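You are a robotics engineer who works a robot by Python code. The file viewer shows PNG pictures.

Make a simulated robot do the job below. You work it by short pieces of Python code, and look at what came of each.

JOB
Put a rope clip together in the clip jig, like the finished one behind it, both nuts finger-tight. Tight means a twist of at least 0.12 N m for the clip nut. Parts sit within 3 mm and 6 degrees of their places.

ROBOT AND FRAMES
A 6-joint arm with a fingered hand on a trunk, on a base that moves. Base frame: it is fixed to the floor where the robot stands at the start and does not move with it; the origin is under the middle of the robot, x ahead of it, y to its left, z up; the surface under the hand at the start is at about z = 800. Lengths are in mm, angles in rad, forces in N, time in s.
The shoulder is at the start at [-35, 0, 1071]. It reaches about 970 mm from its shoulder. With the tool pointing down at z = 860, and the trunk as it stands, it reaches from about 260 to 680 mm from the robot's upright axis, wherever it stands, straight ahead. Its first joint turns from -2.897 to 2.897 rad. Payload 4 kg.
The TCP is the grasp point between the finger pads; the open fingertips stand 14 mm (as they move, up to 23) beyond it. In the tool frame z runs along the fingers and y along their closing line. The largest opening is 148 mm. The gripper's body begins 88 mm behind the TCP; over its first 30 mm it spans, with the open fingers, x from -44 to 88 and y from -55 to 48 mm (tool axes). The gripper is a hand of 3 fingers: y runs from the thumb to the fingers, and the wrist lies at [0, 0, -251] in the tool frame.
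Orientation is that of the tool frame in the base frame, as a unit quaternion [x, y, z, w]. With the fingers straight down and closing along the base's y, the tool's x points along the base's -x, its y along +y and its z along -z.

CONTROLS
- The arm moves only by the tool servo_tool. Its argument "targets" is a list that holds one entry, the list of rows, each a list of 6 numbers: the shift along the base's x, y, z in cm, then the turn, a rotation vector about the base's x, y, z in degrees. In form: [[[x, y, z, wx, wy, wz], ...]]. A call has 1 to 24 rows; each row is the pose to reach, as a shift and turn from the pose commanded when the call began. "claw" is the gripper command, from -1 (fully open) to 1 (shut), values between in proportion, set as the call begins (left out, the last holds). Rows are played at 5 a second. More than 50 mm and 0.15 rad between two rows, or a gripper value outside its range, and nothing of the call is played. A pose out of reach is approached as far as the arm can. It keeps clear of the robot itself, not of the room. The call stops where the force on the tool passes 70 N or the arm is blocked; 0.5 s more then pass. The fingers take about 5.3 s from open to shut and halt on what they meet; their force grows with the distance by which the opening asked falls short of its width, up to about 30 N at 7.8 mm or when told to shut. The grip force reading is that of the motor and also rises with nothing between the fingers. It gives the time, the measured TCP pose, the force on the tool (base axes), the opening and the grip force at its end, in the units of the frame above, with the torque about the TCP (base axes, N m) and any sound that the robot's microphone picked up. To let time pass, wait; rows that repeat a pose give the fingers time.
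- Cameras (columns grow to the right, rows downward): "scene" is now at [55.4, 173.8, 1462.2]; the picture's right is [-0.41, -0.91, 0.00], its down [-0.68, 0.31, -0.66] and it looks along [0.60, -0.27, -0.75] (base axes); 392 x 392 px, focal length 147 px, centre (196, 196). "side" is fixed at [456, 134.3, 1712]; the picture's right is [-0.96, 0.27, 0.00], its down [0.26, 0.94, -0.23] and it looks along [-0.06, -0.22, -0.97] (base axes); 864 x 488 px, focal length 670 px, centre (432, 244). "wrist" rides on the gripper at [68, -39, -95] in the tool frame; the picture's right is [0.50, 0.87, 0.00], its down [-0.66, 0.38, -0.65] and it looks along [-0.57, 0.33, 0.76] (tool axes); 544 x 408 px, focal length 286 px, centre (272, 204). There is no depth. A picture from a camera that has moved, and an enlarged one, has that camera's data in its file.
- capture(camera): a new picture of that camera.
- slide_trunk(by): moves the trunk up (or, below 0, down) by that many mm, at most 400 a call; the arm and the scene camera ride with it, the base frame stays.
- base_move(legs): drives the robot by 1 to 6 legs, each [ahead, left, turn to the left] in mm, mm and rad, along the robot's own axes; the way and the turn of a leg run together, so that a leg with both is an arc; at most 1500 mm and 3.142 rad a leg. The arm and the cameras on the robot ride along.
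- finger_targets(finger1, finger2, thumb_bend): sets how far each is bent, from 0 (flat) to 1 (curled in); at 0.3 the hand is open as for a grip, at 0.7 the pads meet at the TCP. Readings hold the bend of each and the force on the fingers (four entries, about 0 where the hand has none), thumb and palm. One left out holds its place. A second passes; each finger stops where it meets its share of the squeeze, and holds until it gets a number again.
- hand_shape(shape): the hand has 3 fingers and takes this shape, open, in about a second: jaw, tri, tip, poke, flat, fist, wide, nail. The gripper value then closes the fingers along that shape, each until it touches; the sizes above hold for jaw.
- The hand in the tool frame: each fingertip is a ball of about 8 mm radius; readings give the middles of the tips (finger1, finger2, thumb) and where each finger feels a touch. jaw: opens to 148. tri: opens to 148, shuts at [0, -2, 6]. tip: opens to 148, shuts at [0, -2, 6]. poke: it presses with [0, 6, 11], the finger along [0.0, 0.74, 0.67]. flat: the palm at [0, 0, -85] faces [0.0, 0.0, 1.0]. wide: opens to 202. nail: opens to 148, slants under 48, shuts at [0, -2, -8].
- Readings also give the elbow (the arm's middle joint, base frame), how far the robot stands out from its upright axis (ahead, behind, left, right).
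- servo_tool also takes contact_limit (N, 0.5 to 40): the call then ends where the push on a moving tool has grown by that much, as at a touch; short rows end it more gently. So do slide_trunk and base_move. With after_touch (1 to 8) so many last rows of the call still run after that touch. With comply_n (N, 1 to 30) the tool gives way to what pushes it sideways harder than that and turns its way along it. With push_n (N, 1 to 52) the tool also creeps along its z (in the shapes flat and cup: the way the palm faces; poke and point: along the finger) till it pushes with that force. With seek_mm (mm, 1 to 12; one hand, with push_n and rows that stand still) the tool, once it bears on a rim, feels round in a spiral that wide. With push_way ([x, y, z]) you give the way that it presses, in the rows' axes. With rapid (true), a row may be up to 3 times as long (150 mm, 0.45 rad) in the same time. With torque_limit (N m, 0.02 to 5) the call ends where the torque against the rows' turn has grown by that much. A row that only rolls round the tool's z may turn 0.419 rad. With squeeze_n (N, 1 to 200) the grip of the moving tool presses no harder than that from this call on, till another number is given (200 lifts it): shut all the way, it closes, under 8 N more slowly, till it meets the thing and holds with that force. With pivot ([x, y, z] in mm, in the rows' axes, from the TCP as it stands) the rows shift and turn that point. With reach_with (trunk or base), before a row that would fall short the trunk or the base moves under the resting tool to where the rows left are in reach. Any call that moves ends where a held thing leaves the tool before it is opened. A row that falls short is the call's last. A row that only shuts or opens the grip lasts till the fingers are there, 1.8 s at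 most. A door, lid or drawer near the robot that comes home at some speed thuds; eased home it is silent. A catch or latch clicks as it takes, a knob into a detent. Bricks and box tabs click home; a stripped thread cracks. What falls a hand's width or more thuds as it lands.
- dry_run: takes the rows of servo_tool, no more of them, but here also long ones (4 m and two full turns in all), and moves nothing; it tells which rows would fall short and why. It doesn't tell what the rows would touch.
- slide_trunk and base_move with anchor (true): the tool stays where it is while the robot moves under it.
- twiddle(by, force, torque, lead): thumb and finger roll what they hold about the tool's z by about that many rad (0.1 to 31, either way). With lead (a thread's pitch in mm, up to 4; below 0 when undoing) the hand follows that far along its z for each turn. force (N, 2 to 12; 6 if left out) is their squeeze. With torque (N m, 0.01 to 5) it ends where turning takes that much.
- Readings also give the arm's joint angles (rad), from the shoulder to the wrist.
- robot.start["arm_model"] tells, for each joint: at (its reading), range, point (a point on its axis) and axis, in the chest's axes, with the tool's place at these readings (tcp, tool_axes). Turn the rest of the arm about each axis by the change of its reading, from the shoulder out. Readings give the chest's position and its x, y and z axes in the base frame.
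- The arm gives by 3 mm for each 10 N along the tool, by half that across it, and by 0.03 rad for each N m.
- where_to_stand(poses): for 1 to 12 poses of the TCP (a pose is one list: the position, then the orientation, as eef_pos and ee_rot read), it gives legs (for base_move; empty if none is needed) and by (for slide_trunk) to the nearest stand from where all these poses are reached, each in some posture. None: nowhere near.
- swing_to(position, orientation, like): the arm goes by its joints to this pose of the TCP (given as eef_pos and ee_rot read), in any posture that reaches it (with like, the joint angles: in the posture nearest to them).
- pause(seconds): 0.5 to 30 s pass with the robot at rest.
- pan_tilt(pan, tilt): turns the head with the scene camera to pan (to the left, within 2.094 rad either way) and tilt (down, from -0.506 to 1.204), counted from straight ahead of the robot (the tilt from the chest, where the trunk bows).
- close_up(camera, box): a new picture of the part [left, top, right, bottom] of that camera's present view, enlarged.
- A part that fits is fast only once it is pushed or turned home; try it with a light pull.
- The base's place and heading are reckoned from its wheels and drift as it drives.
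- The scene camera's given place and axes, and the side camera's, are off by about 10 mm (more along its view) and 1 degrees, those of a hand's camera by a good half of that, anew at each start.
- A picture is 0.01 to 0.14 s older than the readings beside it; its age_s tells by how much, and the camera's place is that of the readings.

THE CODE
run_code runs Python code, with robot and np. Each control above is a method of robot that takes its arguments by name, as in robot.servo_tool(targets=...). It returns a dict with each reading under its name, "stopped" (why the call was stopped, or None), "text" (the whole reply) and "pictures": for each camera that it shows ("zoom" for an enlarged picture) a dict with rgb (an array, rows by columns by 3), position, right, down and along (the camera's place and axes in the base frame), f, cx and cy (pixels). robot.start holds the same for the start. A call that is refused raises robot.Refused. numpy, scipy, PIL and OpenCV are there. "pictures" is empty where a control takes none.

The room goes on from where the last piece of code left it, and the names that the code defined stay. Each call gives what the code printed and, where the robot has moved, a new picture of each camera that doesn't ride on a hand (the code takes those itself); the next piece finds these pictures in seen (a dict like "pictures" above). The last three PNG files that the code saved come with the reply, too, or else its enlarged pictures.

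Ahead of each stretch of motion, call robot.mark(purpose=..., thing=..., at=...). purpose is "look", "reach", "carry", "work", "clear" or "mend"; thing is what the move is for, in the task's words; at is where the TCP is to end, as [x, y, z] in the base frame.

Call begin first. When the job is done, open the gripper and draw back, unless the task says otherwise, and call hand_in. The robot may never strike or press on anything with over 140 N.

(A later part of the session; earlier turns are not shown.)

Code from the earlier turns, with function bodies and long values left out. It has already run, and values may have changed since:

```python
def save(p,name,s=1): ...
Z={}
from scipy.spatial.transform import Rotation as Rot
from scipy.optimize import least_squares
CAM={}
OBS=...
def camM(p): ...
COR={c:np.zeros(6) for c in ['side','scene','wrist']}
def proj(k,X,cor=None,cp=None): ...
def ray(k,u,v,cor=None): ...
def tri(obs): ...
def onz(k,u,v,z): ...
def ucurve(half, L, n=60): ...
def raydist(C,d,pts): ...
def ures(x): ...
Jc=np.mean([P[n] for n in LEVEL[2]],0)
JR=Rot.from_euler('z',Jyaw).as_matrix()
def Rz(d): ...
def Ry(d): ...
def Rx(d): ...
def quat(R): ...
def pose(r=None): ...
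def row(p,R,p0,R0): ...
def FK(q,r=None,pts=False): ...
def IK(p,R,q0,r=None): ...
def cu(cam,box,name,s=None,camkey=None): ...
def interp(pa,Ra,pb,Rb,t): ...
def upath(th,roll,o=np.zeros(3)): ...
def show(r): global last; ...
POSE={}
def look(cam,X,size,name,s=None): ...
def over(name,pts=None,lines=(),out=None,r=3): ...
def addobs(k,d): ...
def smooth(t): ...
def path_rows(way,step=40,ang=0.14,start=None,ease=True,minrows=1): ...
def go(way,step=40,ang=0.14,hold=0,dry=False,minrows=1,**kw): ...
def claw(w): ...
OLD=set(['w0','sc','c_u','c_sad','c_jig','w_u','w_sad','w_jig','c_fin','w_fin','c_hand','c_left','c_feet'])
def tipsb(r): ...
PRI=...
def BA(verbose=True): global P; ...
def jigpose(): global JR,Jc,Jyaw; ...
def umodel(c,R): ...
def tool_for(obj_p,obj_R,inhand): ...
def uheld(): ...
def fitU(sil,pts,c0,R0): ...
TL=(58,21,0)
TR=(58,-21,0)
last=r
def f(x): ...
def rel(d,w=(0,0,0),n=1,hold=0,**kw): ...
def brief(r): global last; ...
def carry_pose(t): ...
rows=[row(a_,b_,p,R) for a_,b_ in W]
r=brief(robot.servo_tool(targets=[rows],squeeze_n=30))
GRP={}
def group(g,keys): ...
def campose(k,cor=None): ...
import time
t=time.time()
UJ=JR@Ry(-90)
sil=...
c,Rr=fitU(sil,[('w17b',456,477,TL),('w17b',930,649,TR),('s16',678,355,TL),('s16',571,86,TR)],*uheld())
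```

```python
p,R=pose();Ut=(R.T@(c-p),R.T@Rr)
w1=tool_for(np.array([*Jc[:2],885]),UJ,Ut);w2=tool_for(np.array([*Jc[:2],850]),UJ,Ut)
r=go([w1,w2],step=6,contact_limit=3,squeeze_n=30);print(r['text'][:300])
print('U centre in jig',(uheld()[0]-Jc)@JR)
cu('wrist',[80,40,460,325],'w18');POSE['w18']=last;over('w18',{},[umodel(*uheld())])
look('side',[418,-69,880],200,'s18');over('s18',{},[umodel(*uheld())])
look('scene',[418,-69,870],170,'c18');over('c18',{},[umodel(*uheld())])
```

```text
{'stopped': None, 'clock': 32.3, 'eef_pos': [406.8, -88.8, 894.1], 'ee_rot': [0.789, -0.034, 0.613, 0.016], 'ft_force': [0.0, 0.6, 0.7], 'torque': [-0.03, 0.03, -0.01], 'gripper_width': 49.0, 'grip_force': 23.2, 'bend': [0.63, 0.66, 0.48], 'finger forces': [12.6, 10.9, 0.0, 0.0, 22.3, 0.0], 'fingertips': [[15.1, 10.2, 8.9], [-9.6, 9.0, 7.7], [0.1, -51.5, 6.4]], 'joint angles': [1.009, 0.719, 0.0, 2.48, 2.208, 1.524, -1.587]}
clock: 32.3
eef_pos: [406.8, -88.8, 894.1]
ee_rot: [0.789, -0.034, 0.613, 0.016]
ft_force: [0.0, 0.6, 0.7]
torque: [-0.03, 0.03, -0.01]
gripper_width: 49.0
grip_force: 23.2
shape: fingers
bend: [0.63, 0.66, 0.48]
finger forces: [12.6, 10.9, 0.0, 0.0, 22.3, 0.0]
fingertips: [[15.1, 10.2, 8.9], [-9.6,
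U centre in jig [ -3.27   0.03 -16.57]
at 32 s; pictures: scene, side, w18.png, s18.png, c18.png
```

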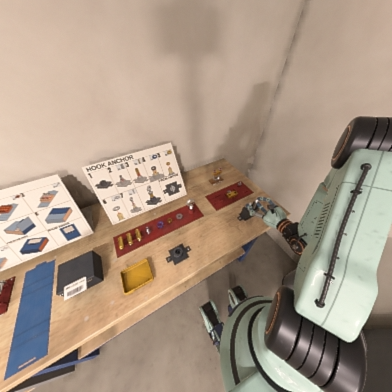

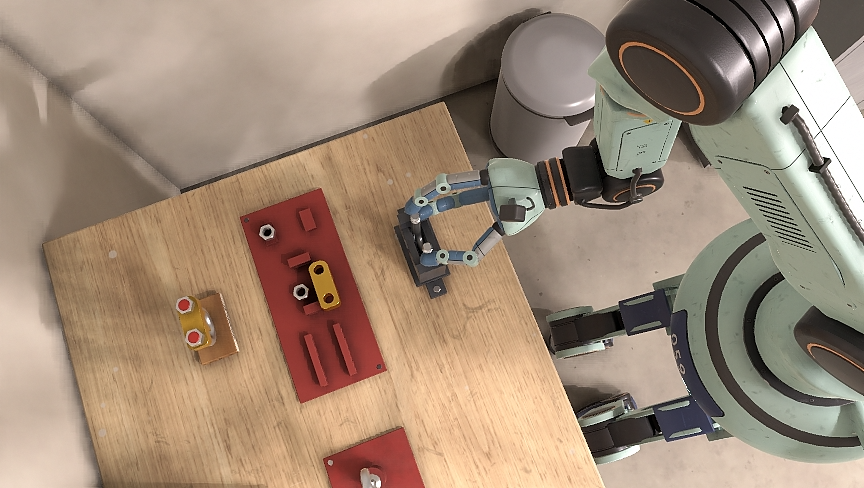

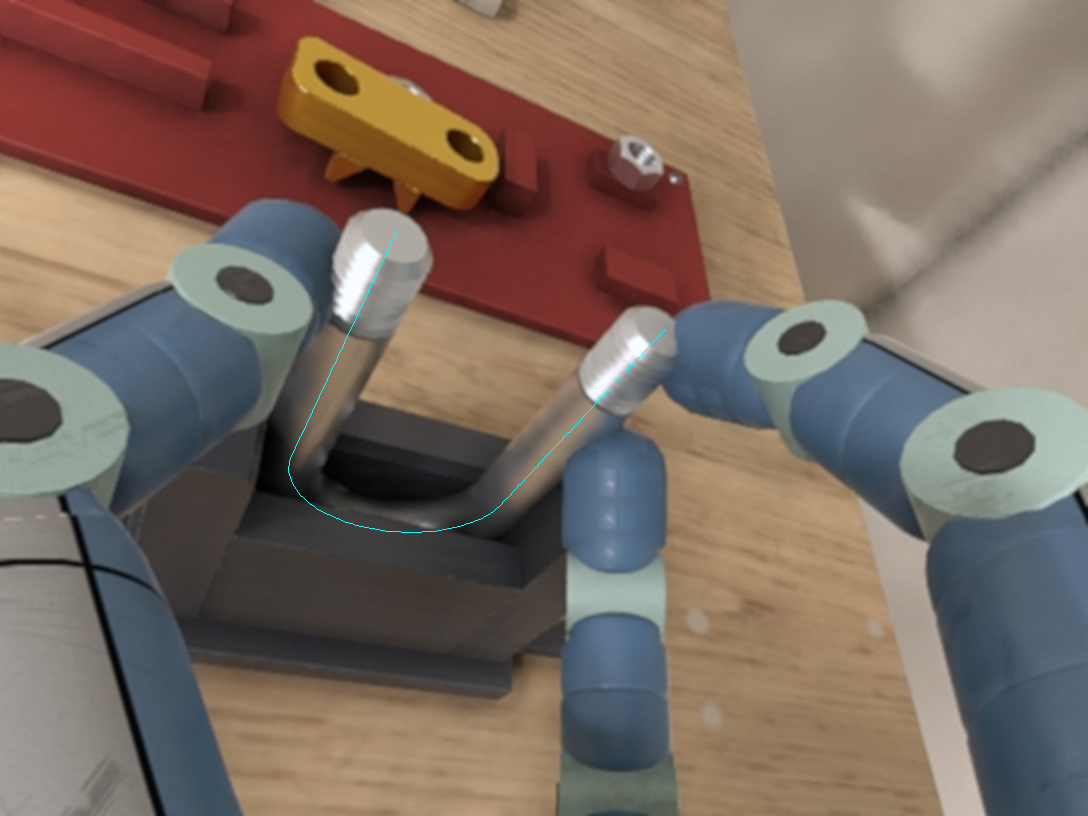

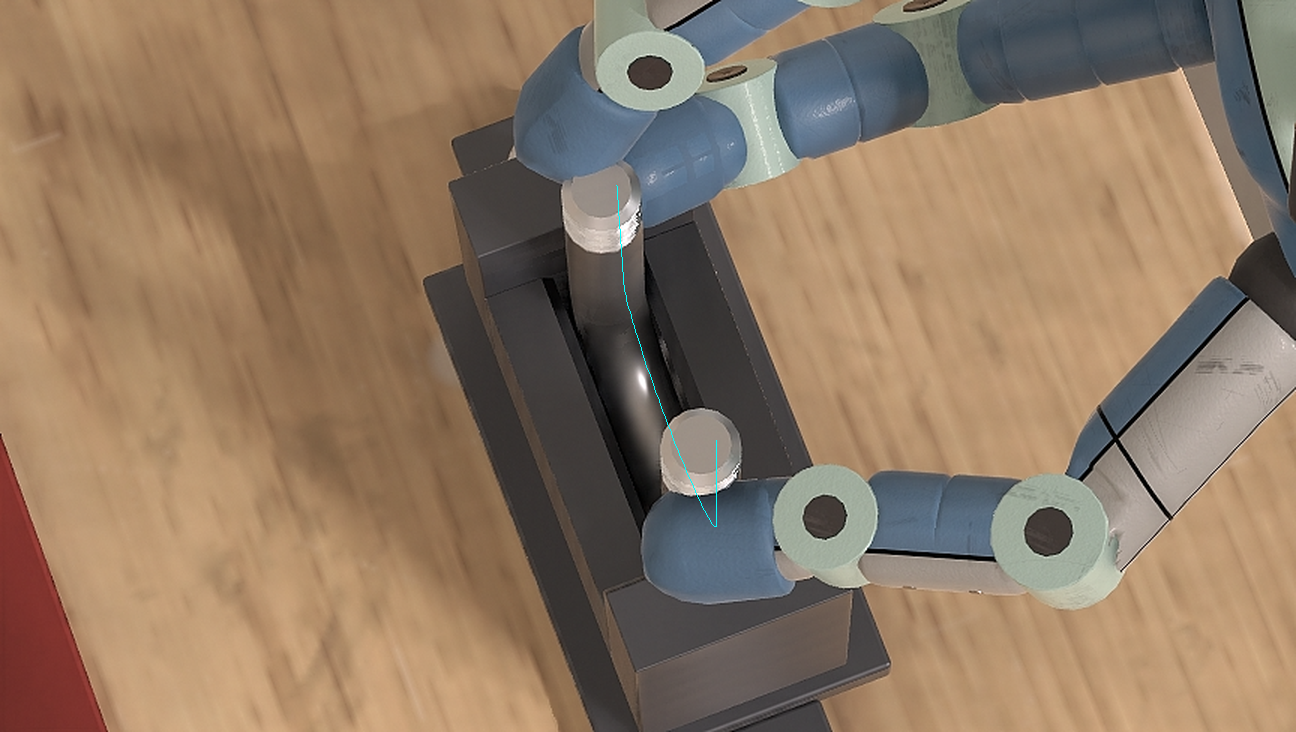

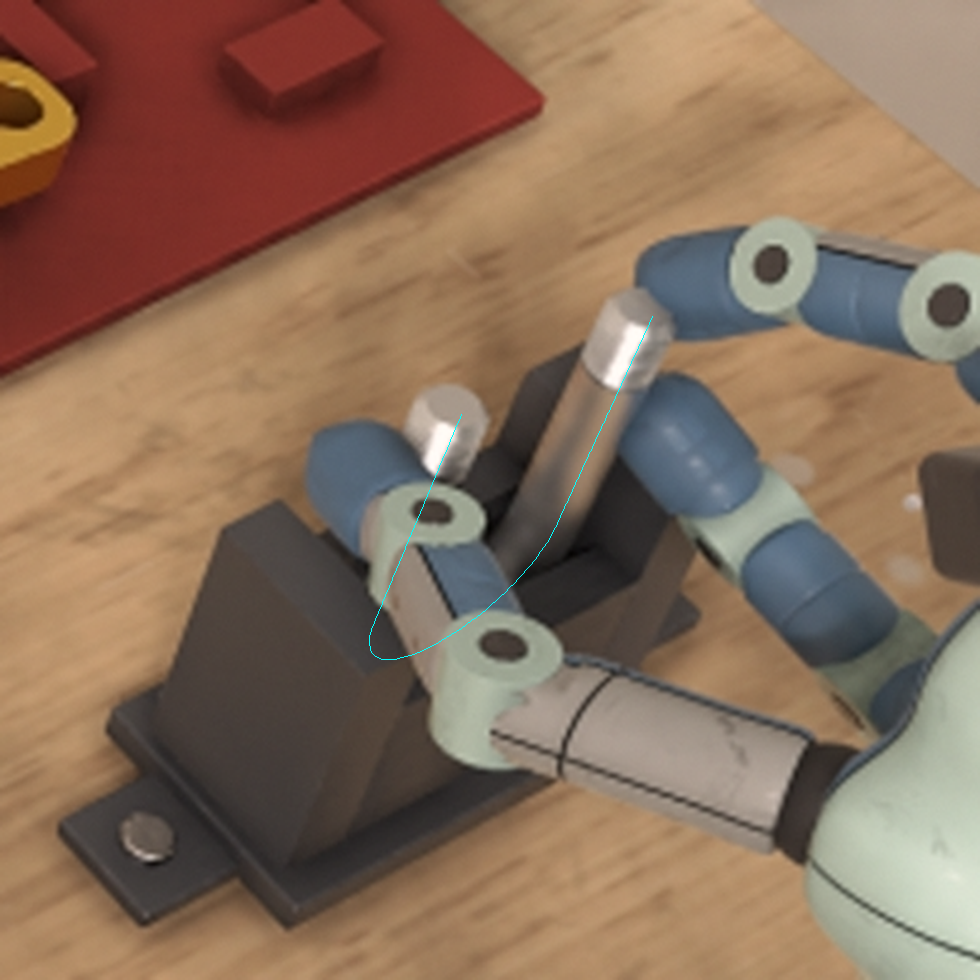

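```python
p,R=pose()
robot.mark(purpose='clear',thing='U-bolt',at=(p+JR@np.array([0,-6,3])).tolist())
r=brief(robot.finger_targets(finger1=0.645,finger2=0.66,thumb_bend=0.36))
look('scene',[418,-69,870],170,'c19')
d=JR@np.array([0,-6,3])
r=rel(d,n=2);print(r['text'][-200:])
look('scene',[418,-69,870],170,'c20')
cu('wrist',[80,40,460,325],'w20');POSE['w20']=last
```

```text
33.6 None [406.4, -88.9, 894.5] F [-1.35, 0.44, 1.46] T [0.0, -0.01, -0.02] grip 0.0 [0.0, 0.0, 0.0, 0.0, 0.1, 0.0] [[16.8, 9.9, 5.5], [-5.9, 10.2, 5.1], [0.1, -75.5, 6.5]] None
{'stopped': None, 'clock': 34.5, 'eef_pos': [408.1, -93.8, 896.3], 'ee_rot': [0.79, -0.035, 0.612, 0.016], 'ft_force': [-0.4, 0.4, -0.7], 'torque': [0.01, -0.02, 0.01], 'gripper_width': 69.0, 'grip_force': 0.1, 'bend': [0.64, 0.66, 0.38], 'finger forces': [0.0, 0.0, 0.1, 0.0, 0.0, 0.0], 'fingertips': [[16.8, 9.9, 5.5], [-13.4, 8.3, 6.1], [0.6, -74.0, 6.0]], 'joint angles': [1.019, 0.709, 0.0, 2.468, 2.194, 1.51, -1.569]}
3]
stands out: [368.0, 303.0, 357.0, 328.0]
chest position: [-3.5, 175.8, 1076.4]
chest axes: [[0.9855, 0.0032, -0.1694], [-0.0033, 1.0, 0.0], [0.1694, 0.0006, 0.9855]]
head pan, tilt: [-0.422, 0.848]
at 34 s; pictures: scene, side, c19.png, c20.png, w20.png
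```

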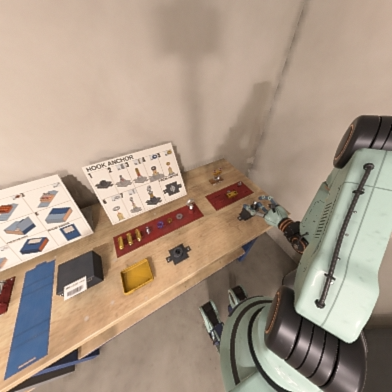

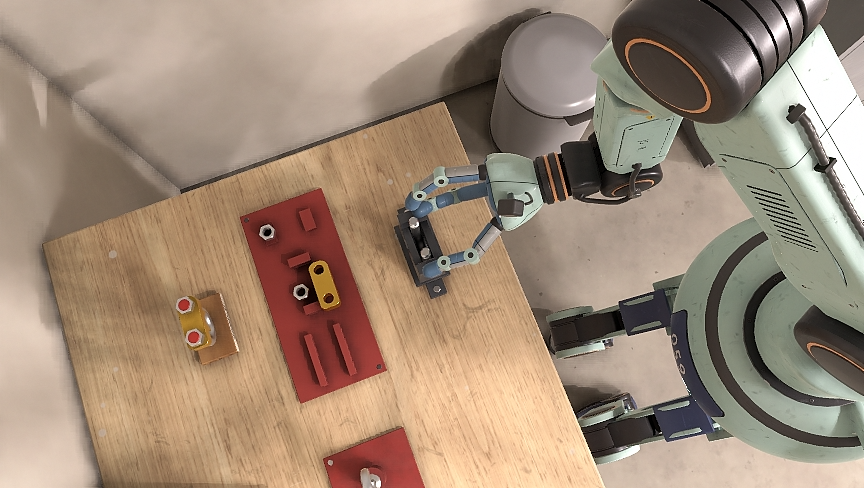

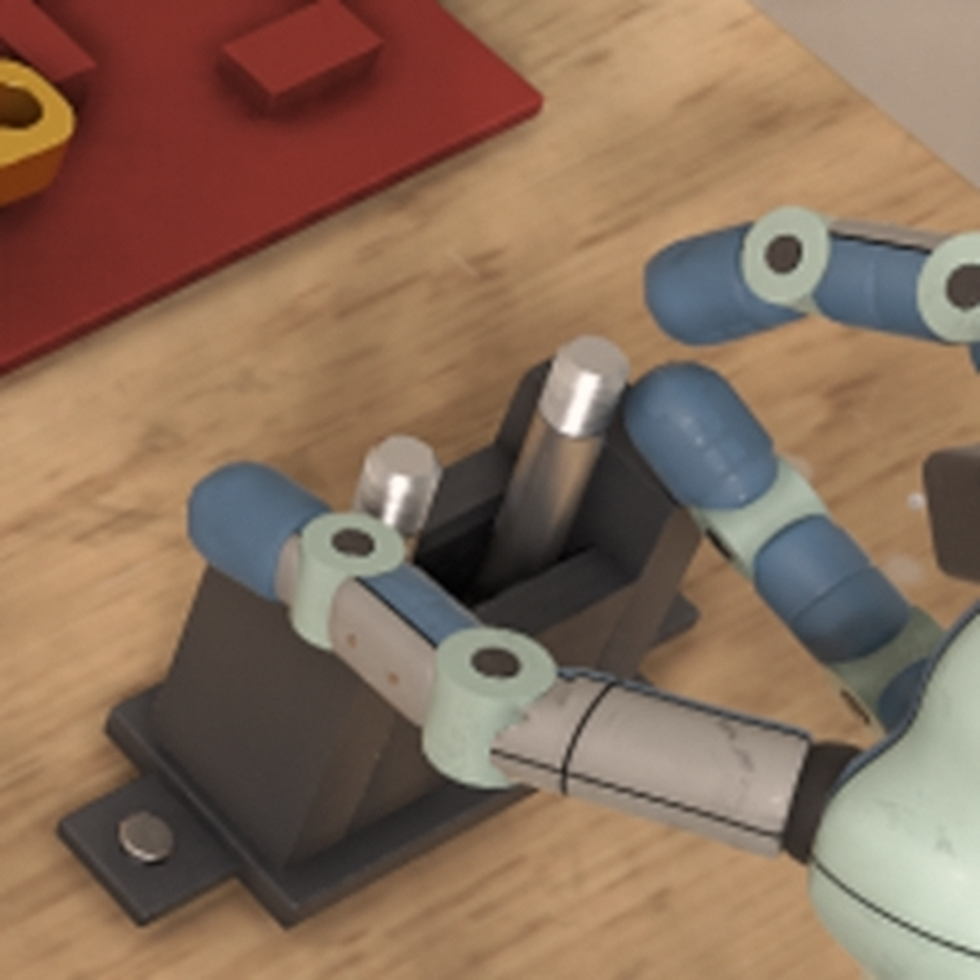

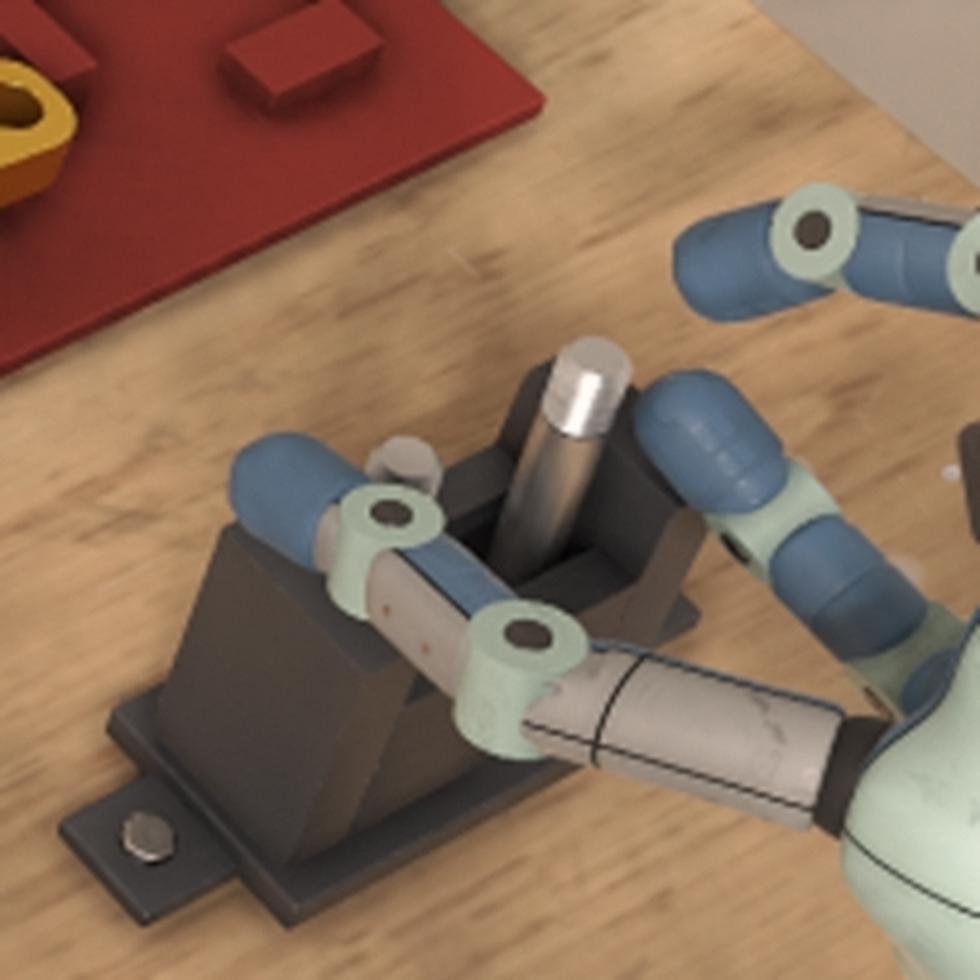

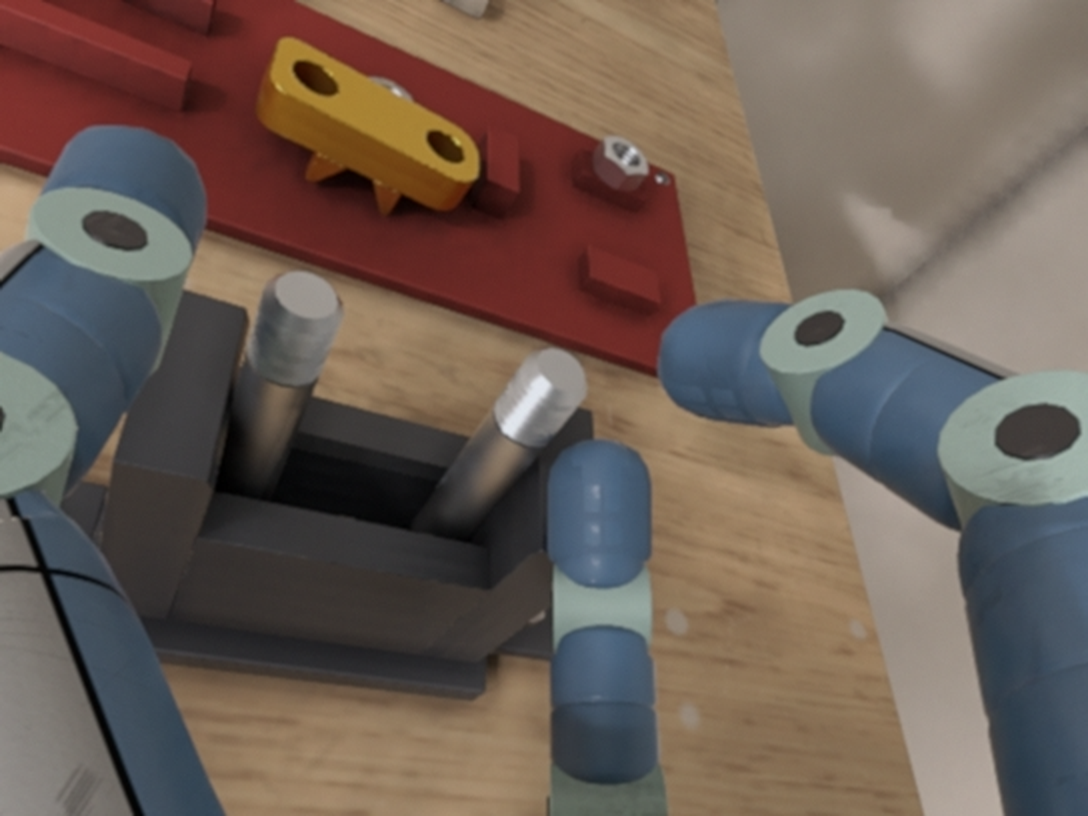

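```python
cu('wrist',[110,120,310,270],'w21');POSE['w21']=last
cu('wrist',[160,40,280,130],'w21s');POSE['w21s']=last
cu('side',[350,205,494,286],'s21')
```

```text
at 34 s; pictures: w21.png, w21s.png, s21.png
```

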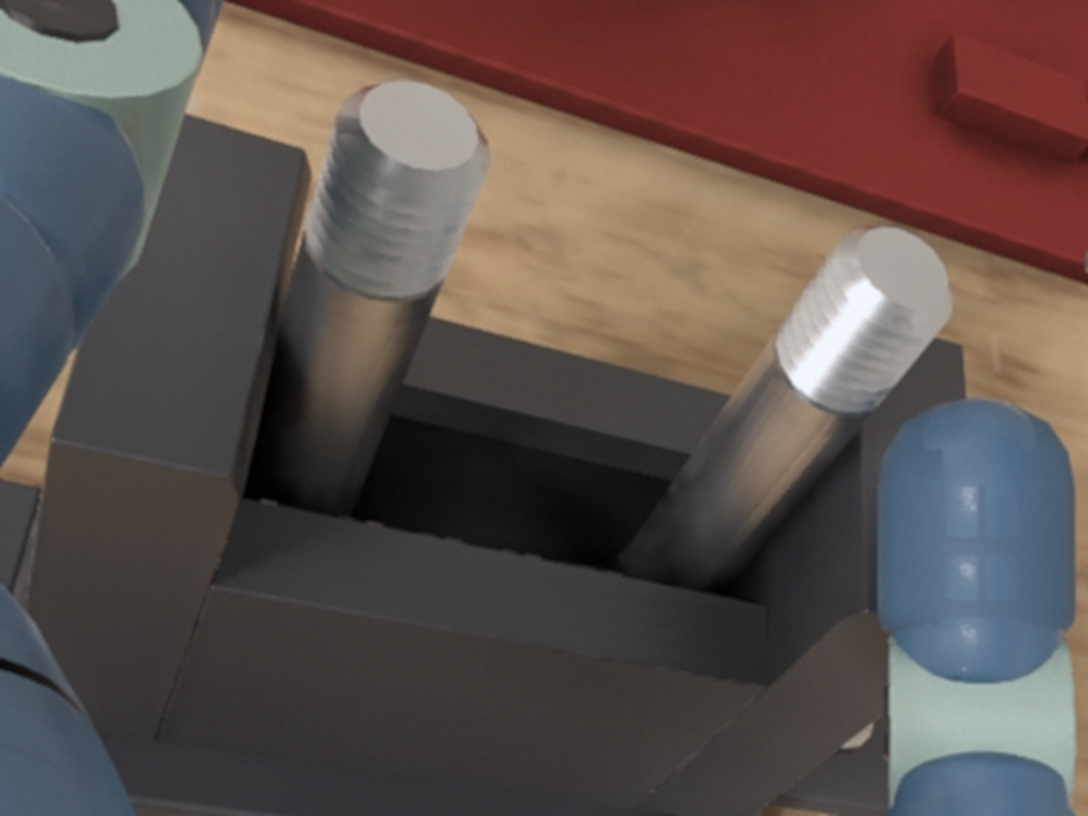

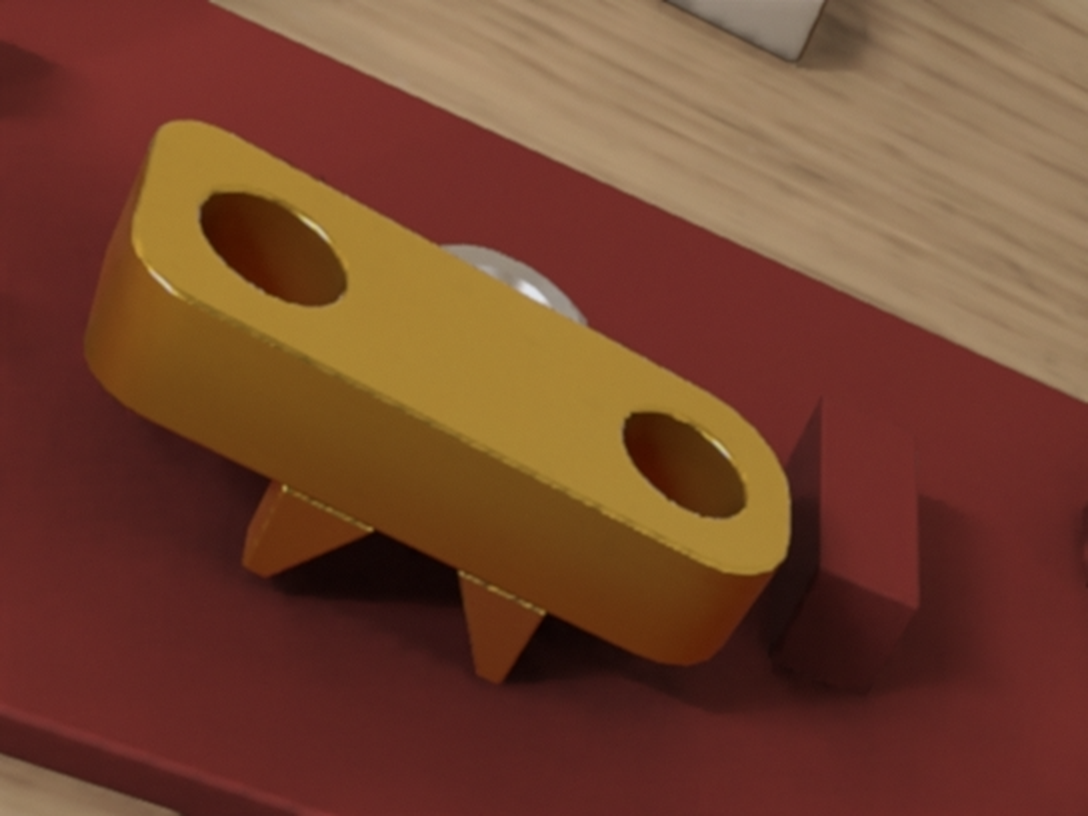

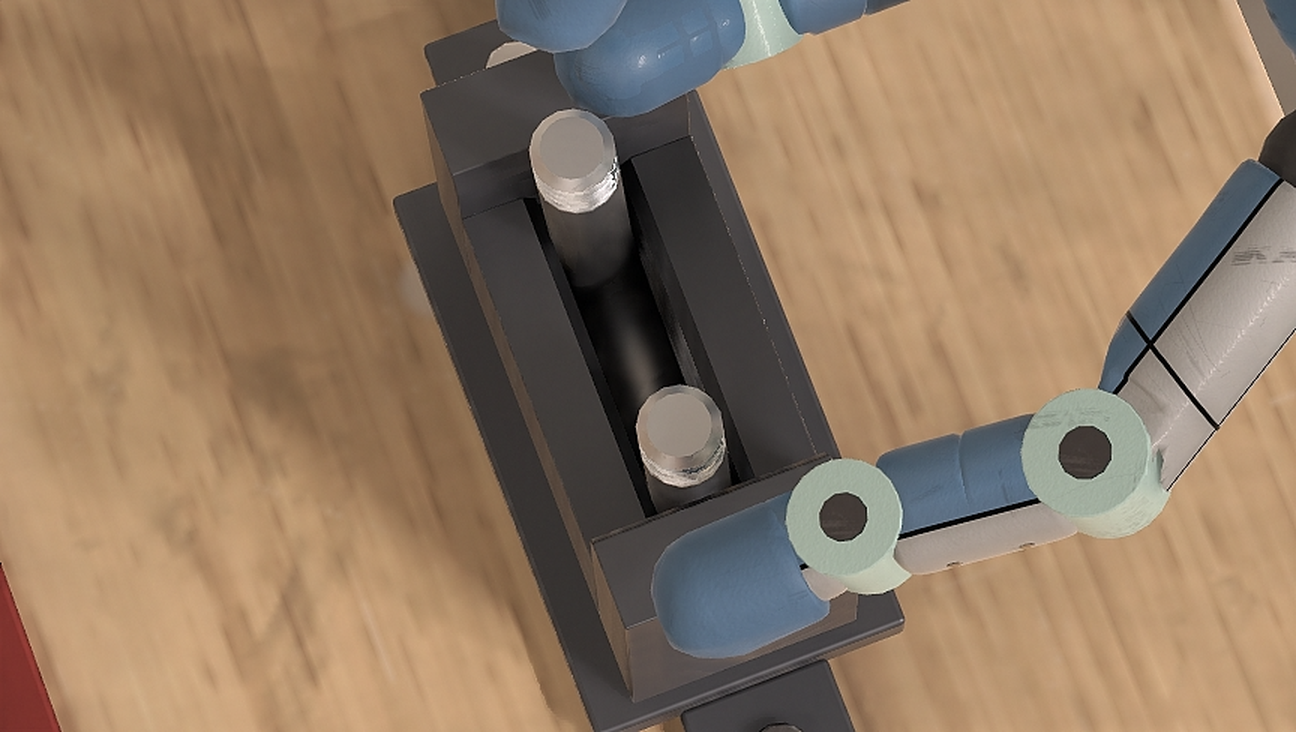

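```python
group('g21',['w20','w21','w21s'])
addobs('w21',dict(jLof=(186,115),jLif=(303,149),jLon=(54,440),jLin=(230,477),wNL=(212,585),jRin=(866,611),jRof=(962,346),wNR=(767,686),blkB=(953,34),LL=(418,125),LR=(901,268)))
addobs('w21s',dict(hL=(274,249),hR=(684,465),restR3=(823,397),restR1=(917,606)))
addobs('s21',dict(LL=(680,423),LR=(572,147)))
addobs('c19',dict(LL=(404,456),LR=(593,356)))
BA(False);jigpose()
print('legs',P['LL'],P['LR'],(P['LL']-Jc)@JR,(P['LR']-Jc)@JR)
# saddle: origin at middle of top face, y along the holes, z up
def rrect_d(x,y,a,b,r):
    qx=np.abs(x)-a+r;qy=np.abs(y)-b+r
    return np.hypot(np.maximum(qx,0),np.maximum(qy,0))+np.minimum(np.maximum(qx,qy),0)-r
def hit(k,u,v,c,R,z=0):
    C,d=ray(k,u,v);C=(C-c)@R;d=d@R;return C+d*(z-C[2])/d[2]
EDGE={'s_sad':[(620,235),(660,350),(720,530),(740,565),(775,573),(830,555),(870,538),(893,505),(870,415),(830,305),(790,188),(765,152),(725,142),(680,156),(635,180)],
'w21s':[(230,135),(400,222),(620,345),(720,402),(785,480),(745,574),(690,555),(450,432),(200,308),(135,240),(148,160),(185,121)],
'w_u':[(165,281),(280,333),(410,388),(470,375),(503,315),(485,278),(350,215),(215,158),(160,165),(128,225)]}
HOLE={'s_sad':[(662,225),(756,222),(709,179),(707,269),(749,482),(844,479),(797,434),(795,527)],'w21s':[(200,215),(347,280),(235,192),(315,306),(623,435),(747,495),(652,411),(718,518)]}
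BOT={'w21s':[(150,420),(260,472),(410,548),(580,628),(650,658)],'w_u':[(240,125),(350,172),(470,228)]}
def f(x):
    R=Rot.from_euler('ZYX',x[3:6],degrees=True).as_matrix();c=x[:3];r=[]
    for k in EDGE:
        for u,v in EDGE[k]: h=hit(k,u,v,c,R);r.append(rrect_d(h[0],h[1],*x[6:9]))
    for k in BOT:
        for u,v in BOT[k]: h=hit(k,u,v,c,R,-x[11]);r.append(rrect_d(h[0],h[1],*x[6:9]))
    for k in HOLE:
        for u,v in HOLE[k]: h=hit(k,u,v,c,R);r.append(np.hypot(h[0],abs(h[1])-x[9])-x[10])
    r+=list(2*(c+R[:,1]*x[9]-P['hL']))+list(2*(c-R[:,1]*x[9]-P['hR']))
    return np.array(r)
s=least_squares(f,[*((P['hL']+P['hR'])/2),5.6,0,6,13,33,8,21,7,14],loss='soft_l1',f_scale=0.3);print(s.x,s.fun.std())
Sc=s.x[:3];SR=Rot.from_euler('ZYX',s.x[3:6],degrees=True).as_matrix();SD=s.x[6:]
for n in ['restR1','restR2','restR3','restL1','restL2','n2']: print(n,P[n],(P[n]-Sc)@SR)
print('prong',(tri([('w21s',487,681),('w_u',289,118),('c_sad',335,577)])-Sc)@SR)
```

```text
jLof [-32. -22.]; jLif [ -0. -13.]; jLon [ -2. -14.]; jLin [ -0. -14.]; wNL [  1. -13.]; jRin [  1. -12.]; jRof [  3. -11.]; wNR [  1. -11.]; blkB [ 4. -9.]; 
hL [  4. -18.]; hR [  5. -17.]; restR3 [  3. -16.]; restR1 [  6. -12.]; 


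cost 93.11873909410699 575 sd pt [0.48 0.48 0.7 ]
side [-2.94 -0.36  8.32] [ 0.02 -0.04 -0.19] sd [2.4  1.75 3.17]
scene [-4.48  8.57  2.06] [ 0.26 -1.01  0.36] sd [1.61 1.44 2.96]
wrist [-8.4   2.6  -7.36] [0.18 0.16 0.34] sd [0.55 0.58 1.  ]
drift [-0.27 -4.65  0.02] [ 0.   -0.    0.06] sd [0.63 1.   0.28]
g0 [ 0.64 -0.39  0.76] [ 0.01 -0.03 -0.04] sd [0.65 0.66 0.62]
g1 [ 0.21  0.66 -0.79] [0.02 0.01 0.13] sd [0.6  0.68 0.58]
g3 [-0.06 -0.06 -0.17] [-0.01  0.   -0.04] sd [0.71 0.57 0.62]
g17 [-0.25  0.23  0.12] [0.06 0.   0.03] sd [0.53 0.54 0.55]
g21 [0.12 0.27 0.72] [-0.01 -0.06 -0.03] sd [0.54 0.54 0.61]
jig [417.58 -69.15 866.41] 5.647878645476867
legs [417.56 -46.65 891.41] [421.78 -88.63 892.1 ] [ 2.19 22.38 25.  ] [  2.26 -19.8   25.69]
[555.67 -53.74 830.73   5.75  -0.23   6.21  13.06  32.85   8.17  21.04   6.87  13.45] 0.3135784128792228
restR1 [ 567.29 -104.63  818.38] [  6.41 -52.83  -6.7 ]
restR2 [ 596.71 -101.79  818.37] [ 35.98 -52.97  -6.81]
restR3 [595.5  -90.24 818.37] [ 35.93 -41.43  -8.07]
restL1 [590.22 -33.75 818.38] [ 36.33  14.98 -14.2 ]
restL2 [589.03 -22.57 818.39] [ 36.26  26.16 -15.41]
n2 [589.7  -55.2  813.82] [ 33.64  -6.67 -16.42]
prong [-11.61 -12.87 -25.85]
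at 34 s; pictures: none, as the robot has not moved
```

```python
OBS['jLof']=[o for o in OBS['jLof'] if o[0]!='w21']
GS=np.array([[0,-1,0],[-1,0,0],[0,0,-1.]]).T
Rs=SR@GS;ps=Sc+SR@np.array([0,0,-5.5])-Rs@np.array([0,-7.5,6]);print(ps)
p,R=pose()
robot.mark(purpose='clear',thing='U-bolt',at=(p+[0,0,45]).tolist())
r=go([(p+[0,0,45],R)],step=25)
robot.mark(purpose='reach',thing='saddle',at=ps.tolist())
def curve_rows(pb,Rb,ctrl=None,n=None,rot_end=0.9,vmax=40):
    """Bezier path from the present pose with eased timing"""
    p,R=pose();Cs=[p]+[np.asarray(c,float) for c in (ctrl or [])]+[np.asarray(pb,float)]
    def bez(t):
        Q=Cs
        while len(Q)>1: Q=[a+(b-a)*t for a,b in zip(Q,Q[1:])]
        return Q[0]
    def ez(t,a=0.22):
        t=min(max(t,0),1);v=1/(1-a)
        return v*t*t/(2*a) if t<a else (1-v*(1-t)**2/(2*a) if t>1-a else v*(t-a/2))
    for n in range(n or 2,25):
        W=[(bez(ez(t)),interp(p,R,p,Rb,ez(t/rot_end))[1]) for t in np.linspace(0,1,n+1)]
        if all(np.linalg.norm(b[0]-a[0])<=vmax and Rot.from_matrix(b[1]@a[1].T).magnitude()<=0.147 for a,b in zip(W,W[1:])): break
    else: raise ValueError('too long')
    return [row(a,b,p,R) for a,b in W[1:]]
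p,R=pose();hov=ps-Rs[:,2]*35
rows=curve_rows(hov,Rs,[p+[50,5,25],hov+[-10,0,70]]);print(len(rows))
t=robot.dry_run(targets=[rows])['text'];print(t)
q=np.array(last['joint angles'])
for rw in rows[1::2]:
    q,e=IK(p+np.array(rw[:3])*10,Rot.from_rotvec(rw[3:],degrees=True).as_matrix()@R,q);print(q)
```

```text
[548.21 -54.54 831.2 ]
{'stopped': None, 'clock': 35.5, 'eef_pos': [409.4, -94.6, 941.2], 'ee_rot': [0.79, -0.035, 0.612, 0.016], 'ft_force': [-0.7, 0.9, 0.3], 'torque': [-0.05, 0.01, -0.03], 'gripper_width': 68.8, 'grip_force': 0.0, 'bend': [0.64, 0.66, 0.38], 'finger forces': [0.0, 0.0, 0.0, 0.0, 0.0, 0.0], 'fingertips': [[16.8, 9.9, 5.5], [-13.4, 8.3, 6.1], [0.6, -74.0, 6.0]], 'joint angles': [1.038, 0.552, 0.0, 2.51, 2.166, 1.443, -1.473]}
19
every row is in reach
fingertips at the last pose, as now bent (base frame): [[540.0, -76.0, 858.0], [539.0, -46.0, 862.0], [621.0, -50.0, 861.0]]
[ 1.    0.5   0.    2.52  2.23  1.37 -1.4 ]
[ 0.89  0.34  0.    2.54  2.37  1.09 -1.17]
[ 0.73  0.2   0.    2.46  2.46  0.68 -0.88]
[ 0.61  0.17  0.    2.31  2.28  0.29 -0.4 ]
[0.53 0.23 0.   2.11 0.64 0.2  1.47]
[0.49 0.34 0.   1.87 0.2  0.5  2.12]
[0.48 0.49 0.   1.64 0.18 0.79 2.34]
[0.48 0.61 0.   1.49 0.2  0.94 2.43]
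[0.48 0.64 0.   1.46 0.21 0.95 2.44]
at 35 s; pictures: scene, side
```

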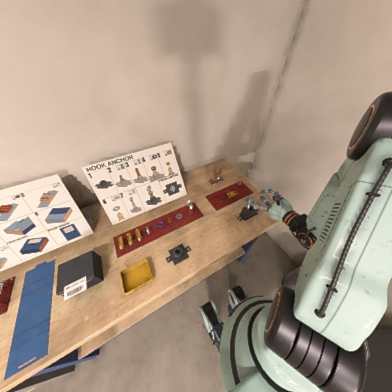

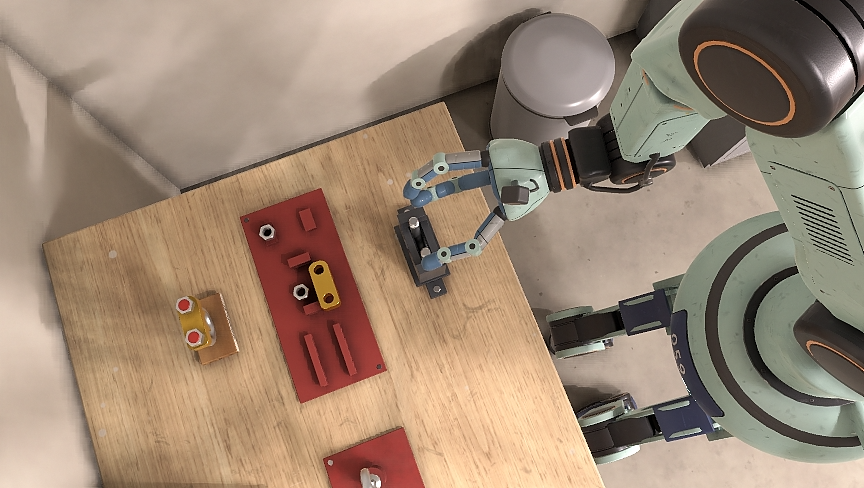

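```python
qa=np.array(last['joint angles']);qa,_=IK(p,R,qa);qb,_=IK(hov,Rs,q)
def ez(t,a=0.2):
    t=min(max(t,0),1);v=1/(1-a)
    return v*t*t/(2*a) if t<a else (1-v*(1-t)**2/(2*a) if t>1-a else v*(t-a/2))
def bez(Cs,t):
    Q=[np.asarray(c,float) for c in Cs]
    while len(Q)>1: Q=[a+(b-a)*t for a,b in zip(Q,Q[1:])]
    return Q[0]
n=22;W=[]
for t in np.linspace(0,1,n+1):
    W.append((bez([p,p+[50,5,25],hov+[-10,0,70],hov],ez(t)),FK(qa+(qb-qa)*ez(t/0.95))[1]))
W=[(a,Rot.from_matrix(b).as_matrix()) for a,b in W]
print(max(Rot.from_matrix(b[1]@a[1].T).magnitude() for a,b in zip(W,W[1:])))
q=qa
for a,b in W[1::2]:
    q,e=IK(a,b,q);print(a,b[:,2],q)
rows=[row(a,b,p,R) for a,b in W[1:]]
print(robot.dry_run(targets=[rows])['text'])
```

```text
0.2043118015667434
[410.37 -94.5  941.68] [ 0.97 -0.05 -0.25] [ 1.04  0.55  0.    2.5   2.14  1.44 -1.44]
[418.39 -93.47 945.  ] [ 0.96  0.08 -0.26] [ 1.07  0.56  0.    2.4   1.97  1.4  -1.18]
[435.07 -90.45 949.  ] [ 0.9   0.32 -0.3 ] [ 1.07  0.57  0.    2.2   1.67  1.37 -0.66]
[454.8  -85.81 949.65] [ 0.76  0.53 -0.38] [ 1.03  0.61  0.    1.97  1.41  1.38 -0.12]
[474.71 -80.36 946.34] [ 0.57  0.66 -0.49] [0.95 0.65 0.   1.75 1.18 1.4  0.39]
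[493.93 -74.59 939.22] [ 0.37  0.7  -0.61] [0.86 0.68 0.   1.55 0.97 1.41 0.85]
[511.6  -69.01 928.42] [ 0.19  0.64 -0.74] [0.77 0.7  0.   1.41 0.77 1.4  1.28]
[526.85 -64.14 914.07] [ 0.06  0.51 -0.86] [0.67 0.7  0.   1.34 0.57 1.32 1.68]
[538.83 -60.47 896.32] [-0.01  0.31 -0.95] [0.57 0.67 0.   1.37 0.38 1.17 2.07]
[546.03 -58.63 877.79] [-0.01  0.16 -0.99] [0.5  0.64 0.   1.43 0.25 1.02 2.35]
[548.25 -58.33 867.35] [-0.01  0.11 -0.99] [0.48 0.64 0.   1.46 0.21 0.95 2.44]
every row is in reach
fingertips at the last pose, as now bent (base frame): [[540.0, -76.0, 858.0], [539.0, -46.0, 862.0], [621.0, -50.0, 861.0]]
at 35 s; pictures: scene, side
```

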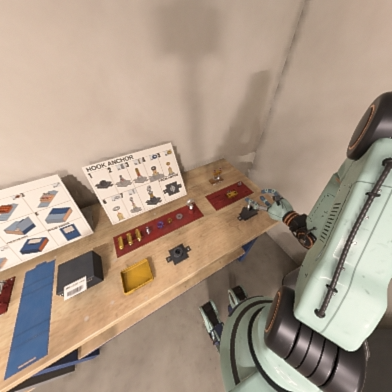

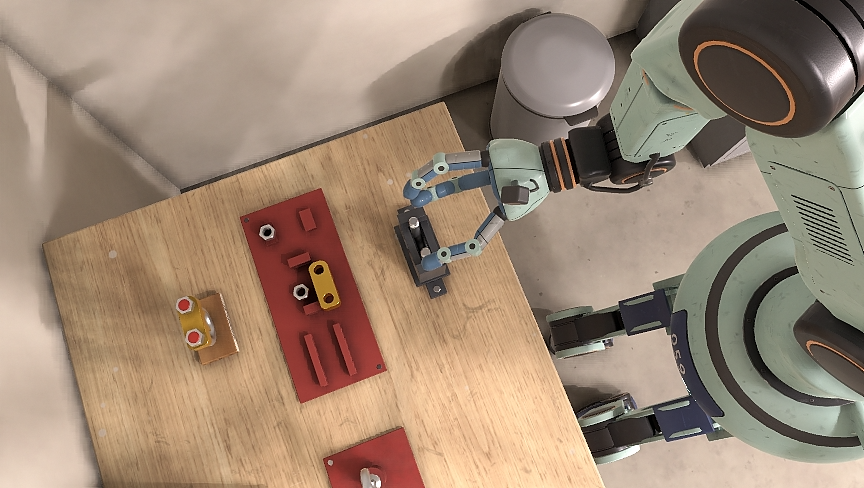

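```python
n=21;W=[]
for t in np.linspace(0,1,n+1):
    e_=ez(t/0.95);Ra=interp(p,R,p,Rs,e_)[1];Rb=Rot.from_matrix(FK(qa+(qb-qa)*e_)[1]).as_matrix()
    W.append((bez([p,p+[50,5,25],hov+[-10,0,70],hov],ez(t)),interp(p,Ra,p,Rb,0.3)[1]))
print(max(Rot.from_matrix(b[1]@a[1].T).magnitude() for a,b in zip(W,W[1:])))
q=qa;qs=[]
for a,b in W[1:]:
    q,e=IK(a,b,q);qs.append(q)
qs=np.array(qs);print(qs[:,5].min(),np.abs(np.diff(qs,axis=0)).max(0))
rows=[row(a,b,p,R) for a,b in W[1:]]
t=robot.dry_run(targets=[rows])['text'];print(t)
if t.startswith('every'):
    r=show(robot.servo_tool(targets=[rows],claw=claw(56)));print(r['shape'])
def smodel(c,R):
    a=np.linspace(0,2*np.pi,40);L=[]
    for sy in (21,-21): L.append(np.c_[6.87*np.cos(a),sy+6.87*np.sin(a),0*a]@R.T+c)
    o=[]
    for k_,(sx,sy) in enumerate([(1,1),(-1,1),(-1,-1),(1,-1)]):
        for b in np.linspace(0,np.pi/2,8)+k_*np.pi/2: o.append([sx*4.9+8.17*np.cos(b),sy*24.68+8.17*np.sin(b),0])
    o=np.array(o+o[:1]);L.append(o@R.T+c);return L
cu('wrist',[120,0,440,240],'w22');POSE['w22']=last;over('w22',{n:P[n] for n in P if n[:2] in('re','n2','bl','n1','ra','rF','rN')},smodel(Sc,SR))
print('tips in saddle',(tipsb(last)-Sc)@SR)
```

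```text
0.1397825465758393
0.5602794749330143 [0.05 0.06 0.   0.09 0.28 0.13 0.39]
every row is in reach
fingertips at the last pose, as now bent (base frame): [[540.0, -76.0, 858.0], [539.0, -46.0, 862.0], [621.0, -50.0, 861.0]]
{'stopped': None, 'clock': 40.1, 'eef_pos': [548.6, -58.4, 866.7], 'ee_rot': [0.741, -0.67, -0.038, -0.038], 'ft_force': [0.4, 0.7, 0.1], 'torque': [0.0, -0.01, -0.01], 'gripper_width': 54.8, 'grip_force': 0.2, 'bend': [0.55, 0.55, 0.55], 'finger forces': [0.0, 0.0, 0.0, 0.0, 0.0, 0.1], 'fingertips': [[30.8, 17.8, 6.3], [-31.1, 17.7, 5.9], [-0.1, -35.5, 5.8]], 'joint angles': [0.476, 0.644, 0.0, 1.464, 0.211, 0.946, 2.442]}
jaw
tips in saddle [[-25.15 -30.82  29.92]
 [-25.05  31.08  30.25]
 [ 28.15   0.09  30.46]]
at 40 s; pictures: scene, side, w22.png
```

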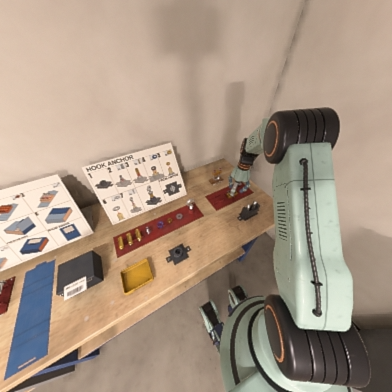

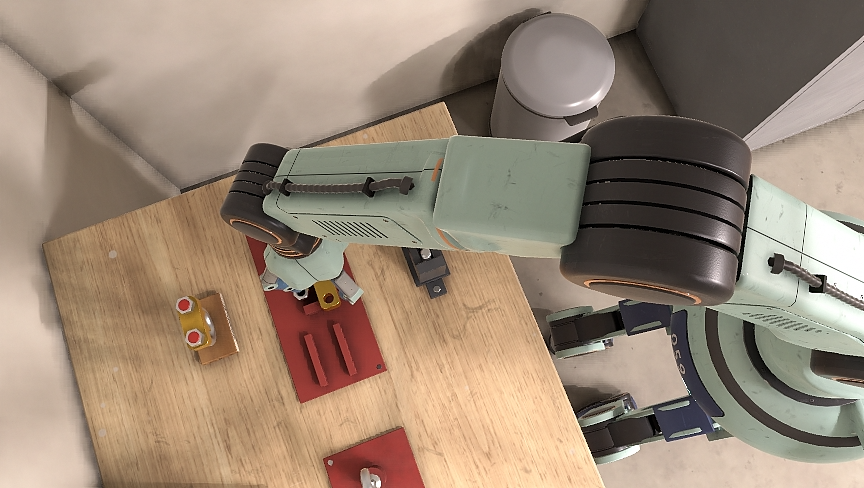

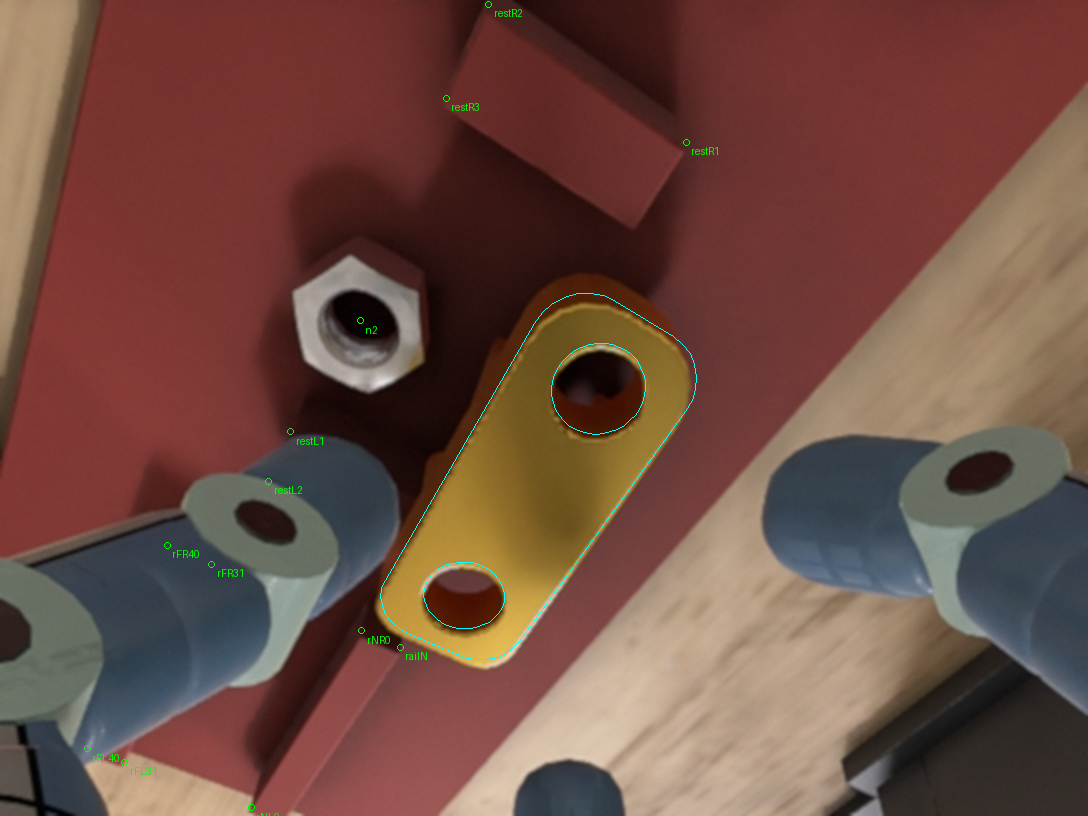

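```python
d=SR@np.array([-0.8,0.5,-35.8])
rows=[list(d*f/10)+[0,0,0] for f in (0.25,0.55,0.8,0.95,1)]
r=brief(robot.servo_tool(targets=[rows],contact_limit=6))
print('tips in saddle',(tipsb(last)-Sc)@SR)
if not r['stopped']:
    r=brief(robot.servo_tool(targets=[[[0]*6]*2],claw=1,squeeze_n=20))
print('tips in saddle',(tipsb(last)-Sc)@SR)
cu('wrist',[120,40,440,280],'w23');POSE['w23']=last;over('w23',{n:P[n] for n in P if n[:2] in('re','n2','bl','n1','ra','rF','rN')},smodel(Sc,SR))
look('scene',Sc,150,'c23')
```

```text
42.1 None [546.7, -54.5, 830.9] F [-0.3, 0.6, -0.4] T [-0.01, 0.04, 0.03] grip 0.0 [0.0, 0.0, 0.0, 0.0, 0.1, 0.0] [[30.8, 17.8, 6.3], [-31.1, 17.7, 5.9], [-0.1, -35.5, 5.8]] None
tips in saddle [[-26.79 -30.65  -6.1 ]
 [-26.7   31.25  -5.77]
 [ 26.51   0.26  -5.57]]
43.9 None [546.9, -54.6, 830.9] F [0.01, 0.26, 0.03] T [0.03, -0.02, 0.0] grip 14.5 [9.3, 8.0, 0.1, 0.0, 13.2, 0.0] [[17.2, 12.7, 4.3], [-15.8, 12.3, 4.3], [-0.7, -23.6, 5.0]] [[14.2, 7.3, 3.9], [-14.7, 6.9, 4.1], [0.2, -19.6, 5.1]]
tips in saddle [[-21.47 -17.18  -4.13]
 [-21.12  15.82  -4.17]
 [ 14.81   0.78  -4.71]]
at 44 s; pictures: scene, side, w23.png, c23.png
```

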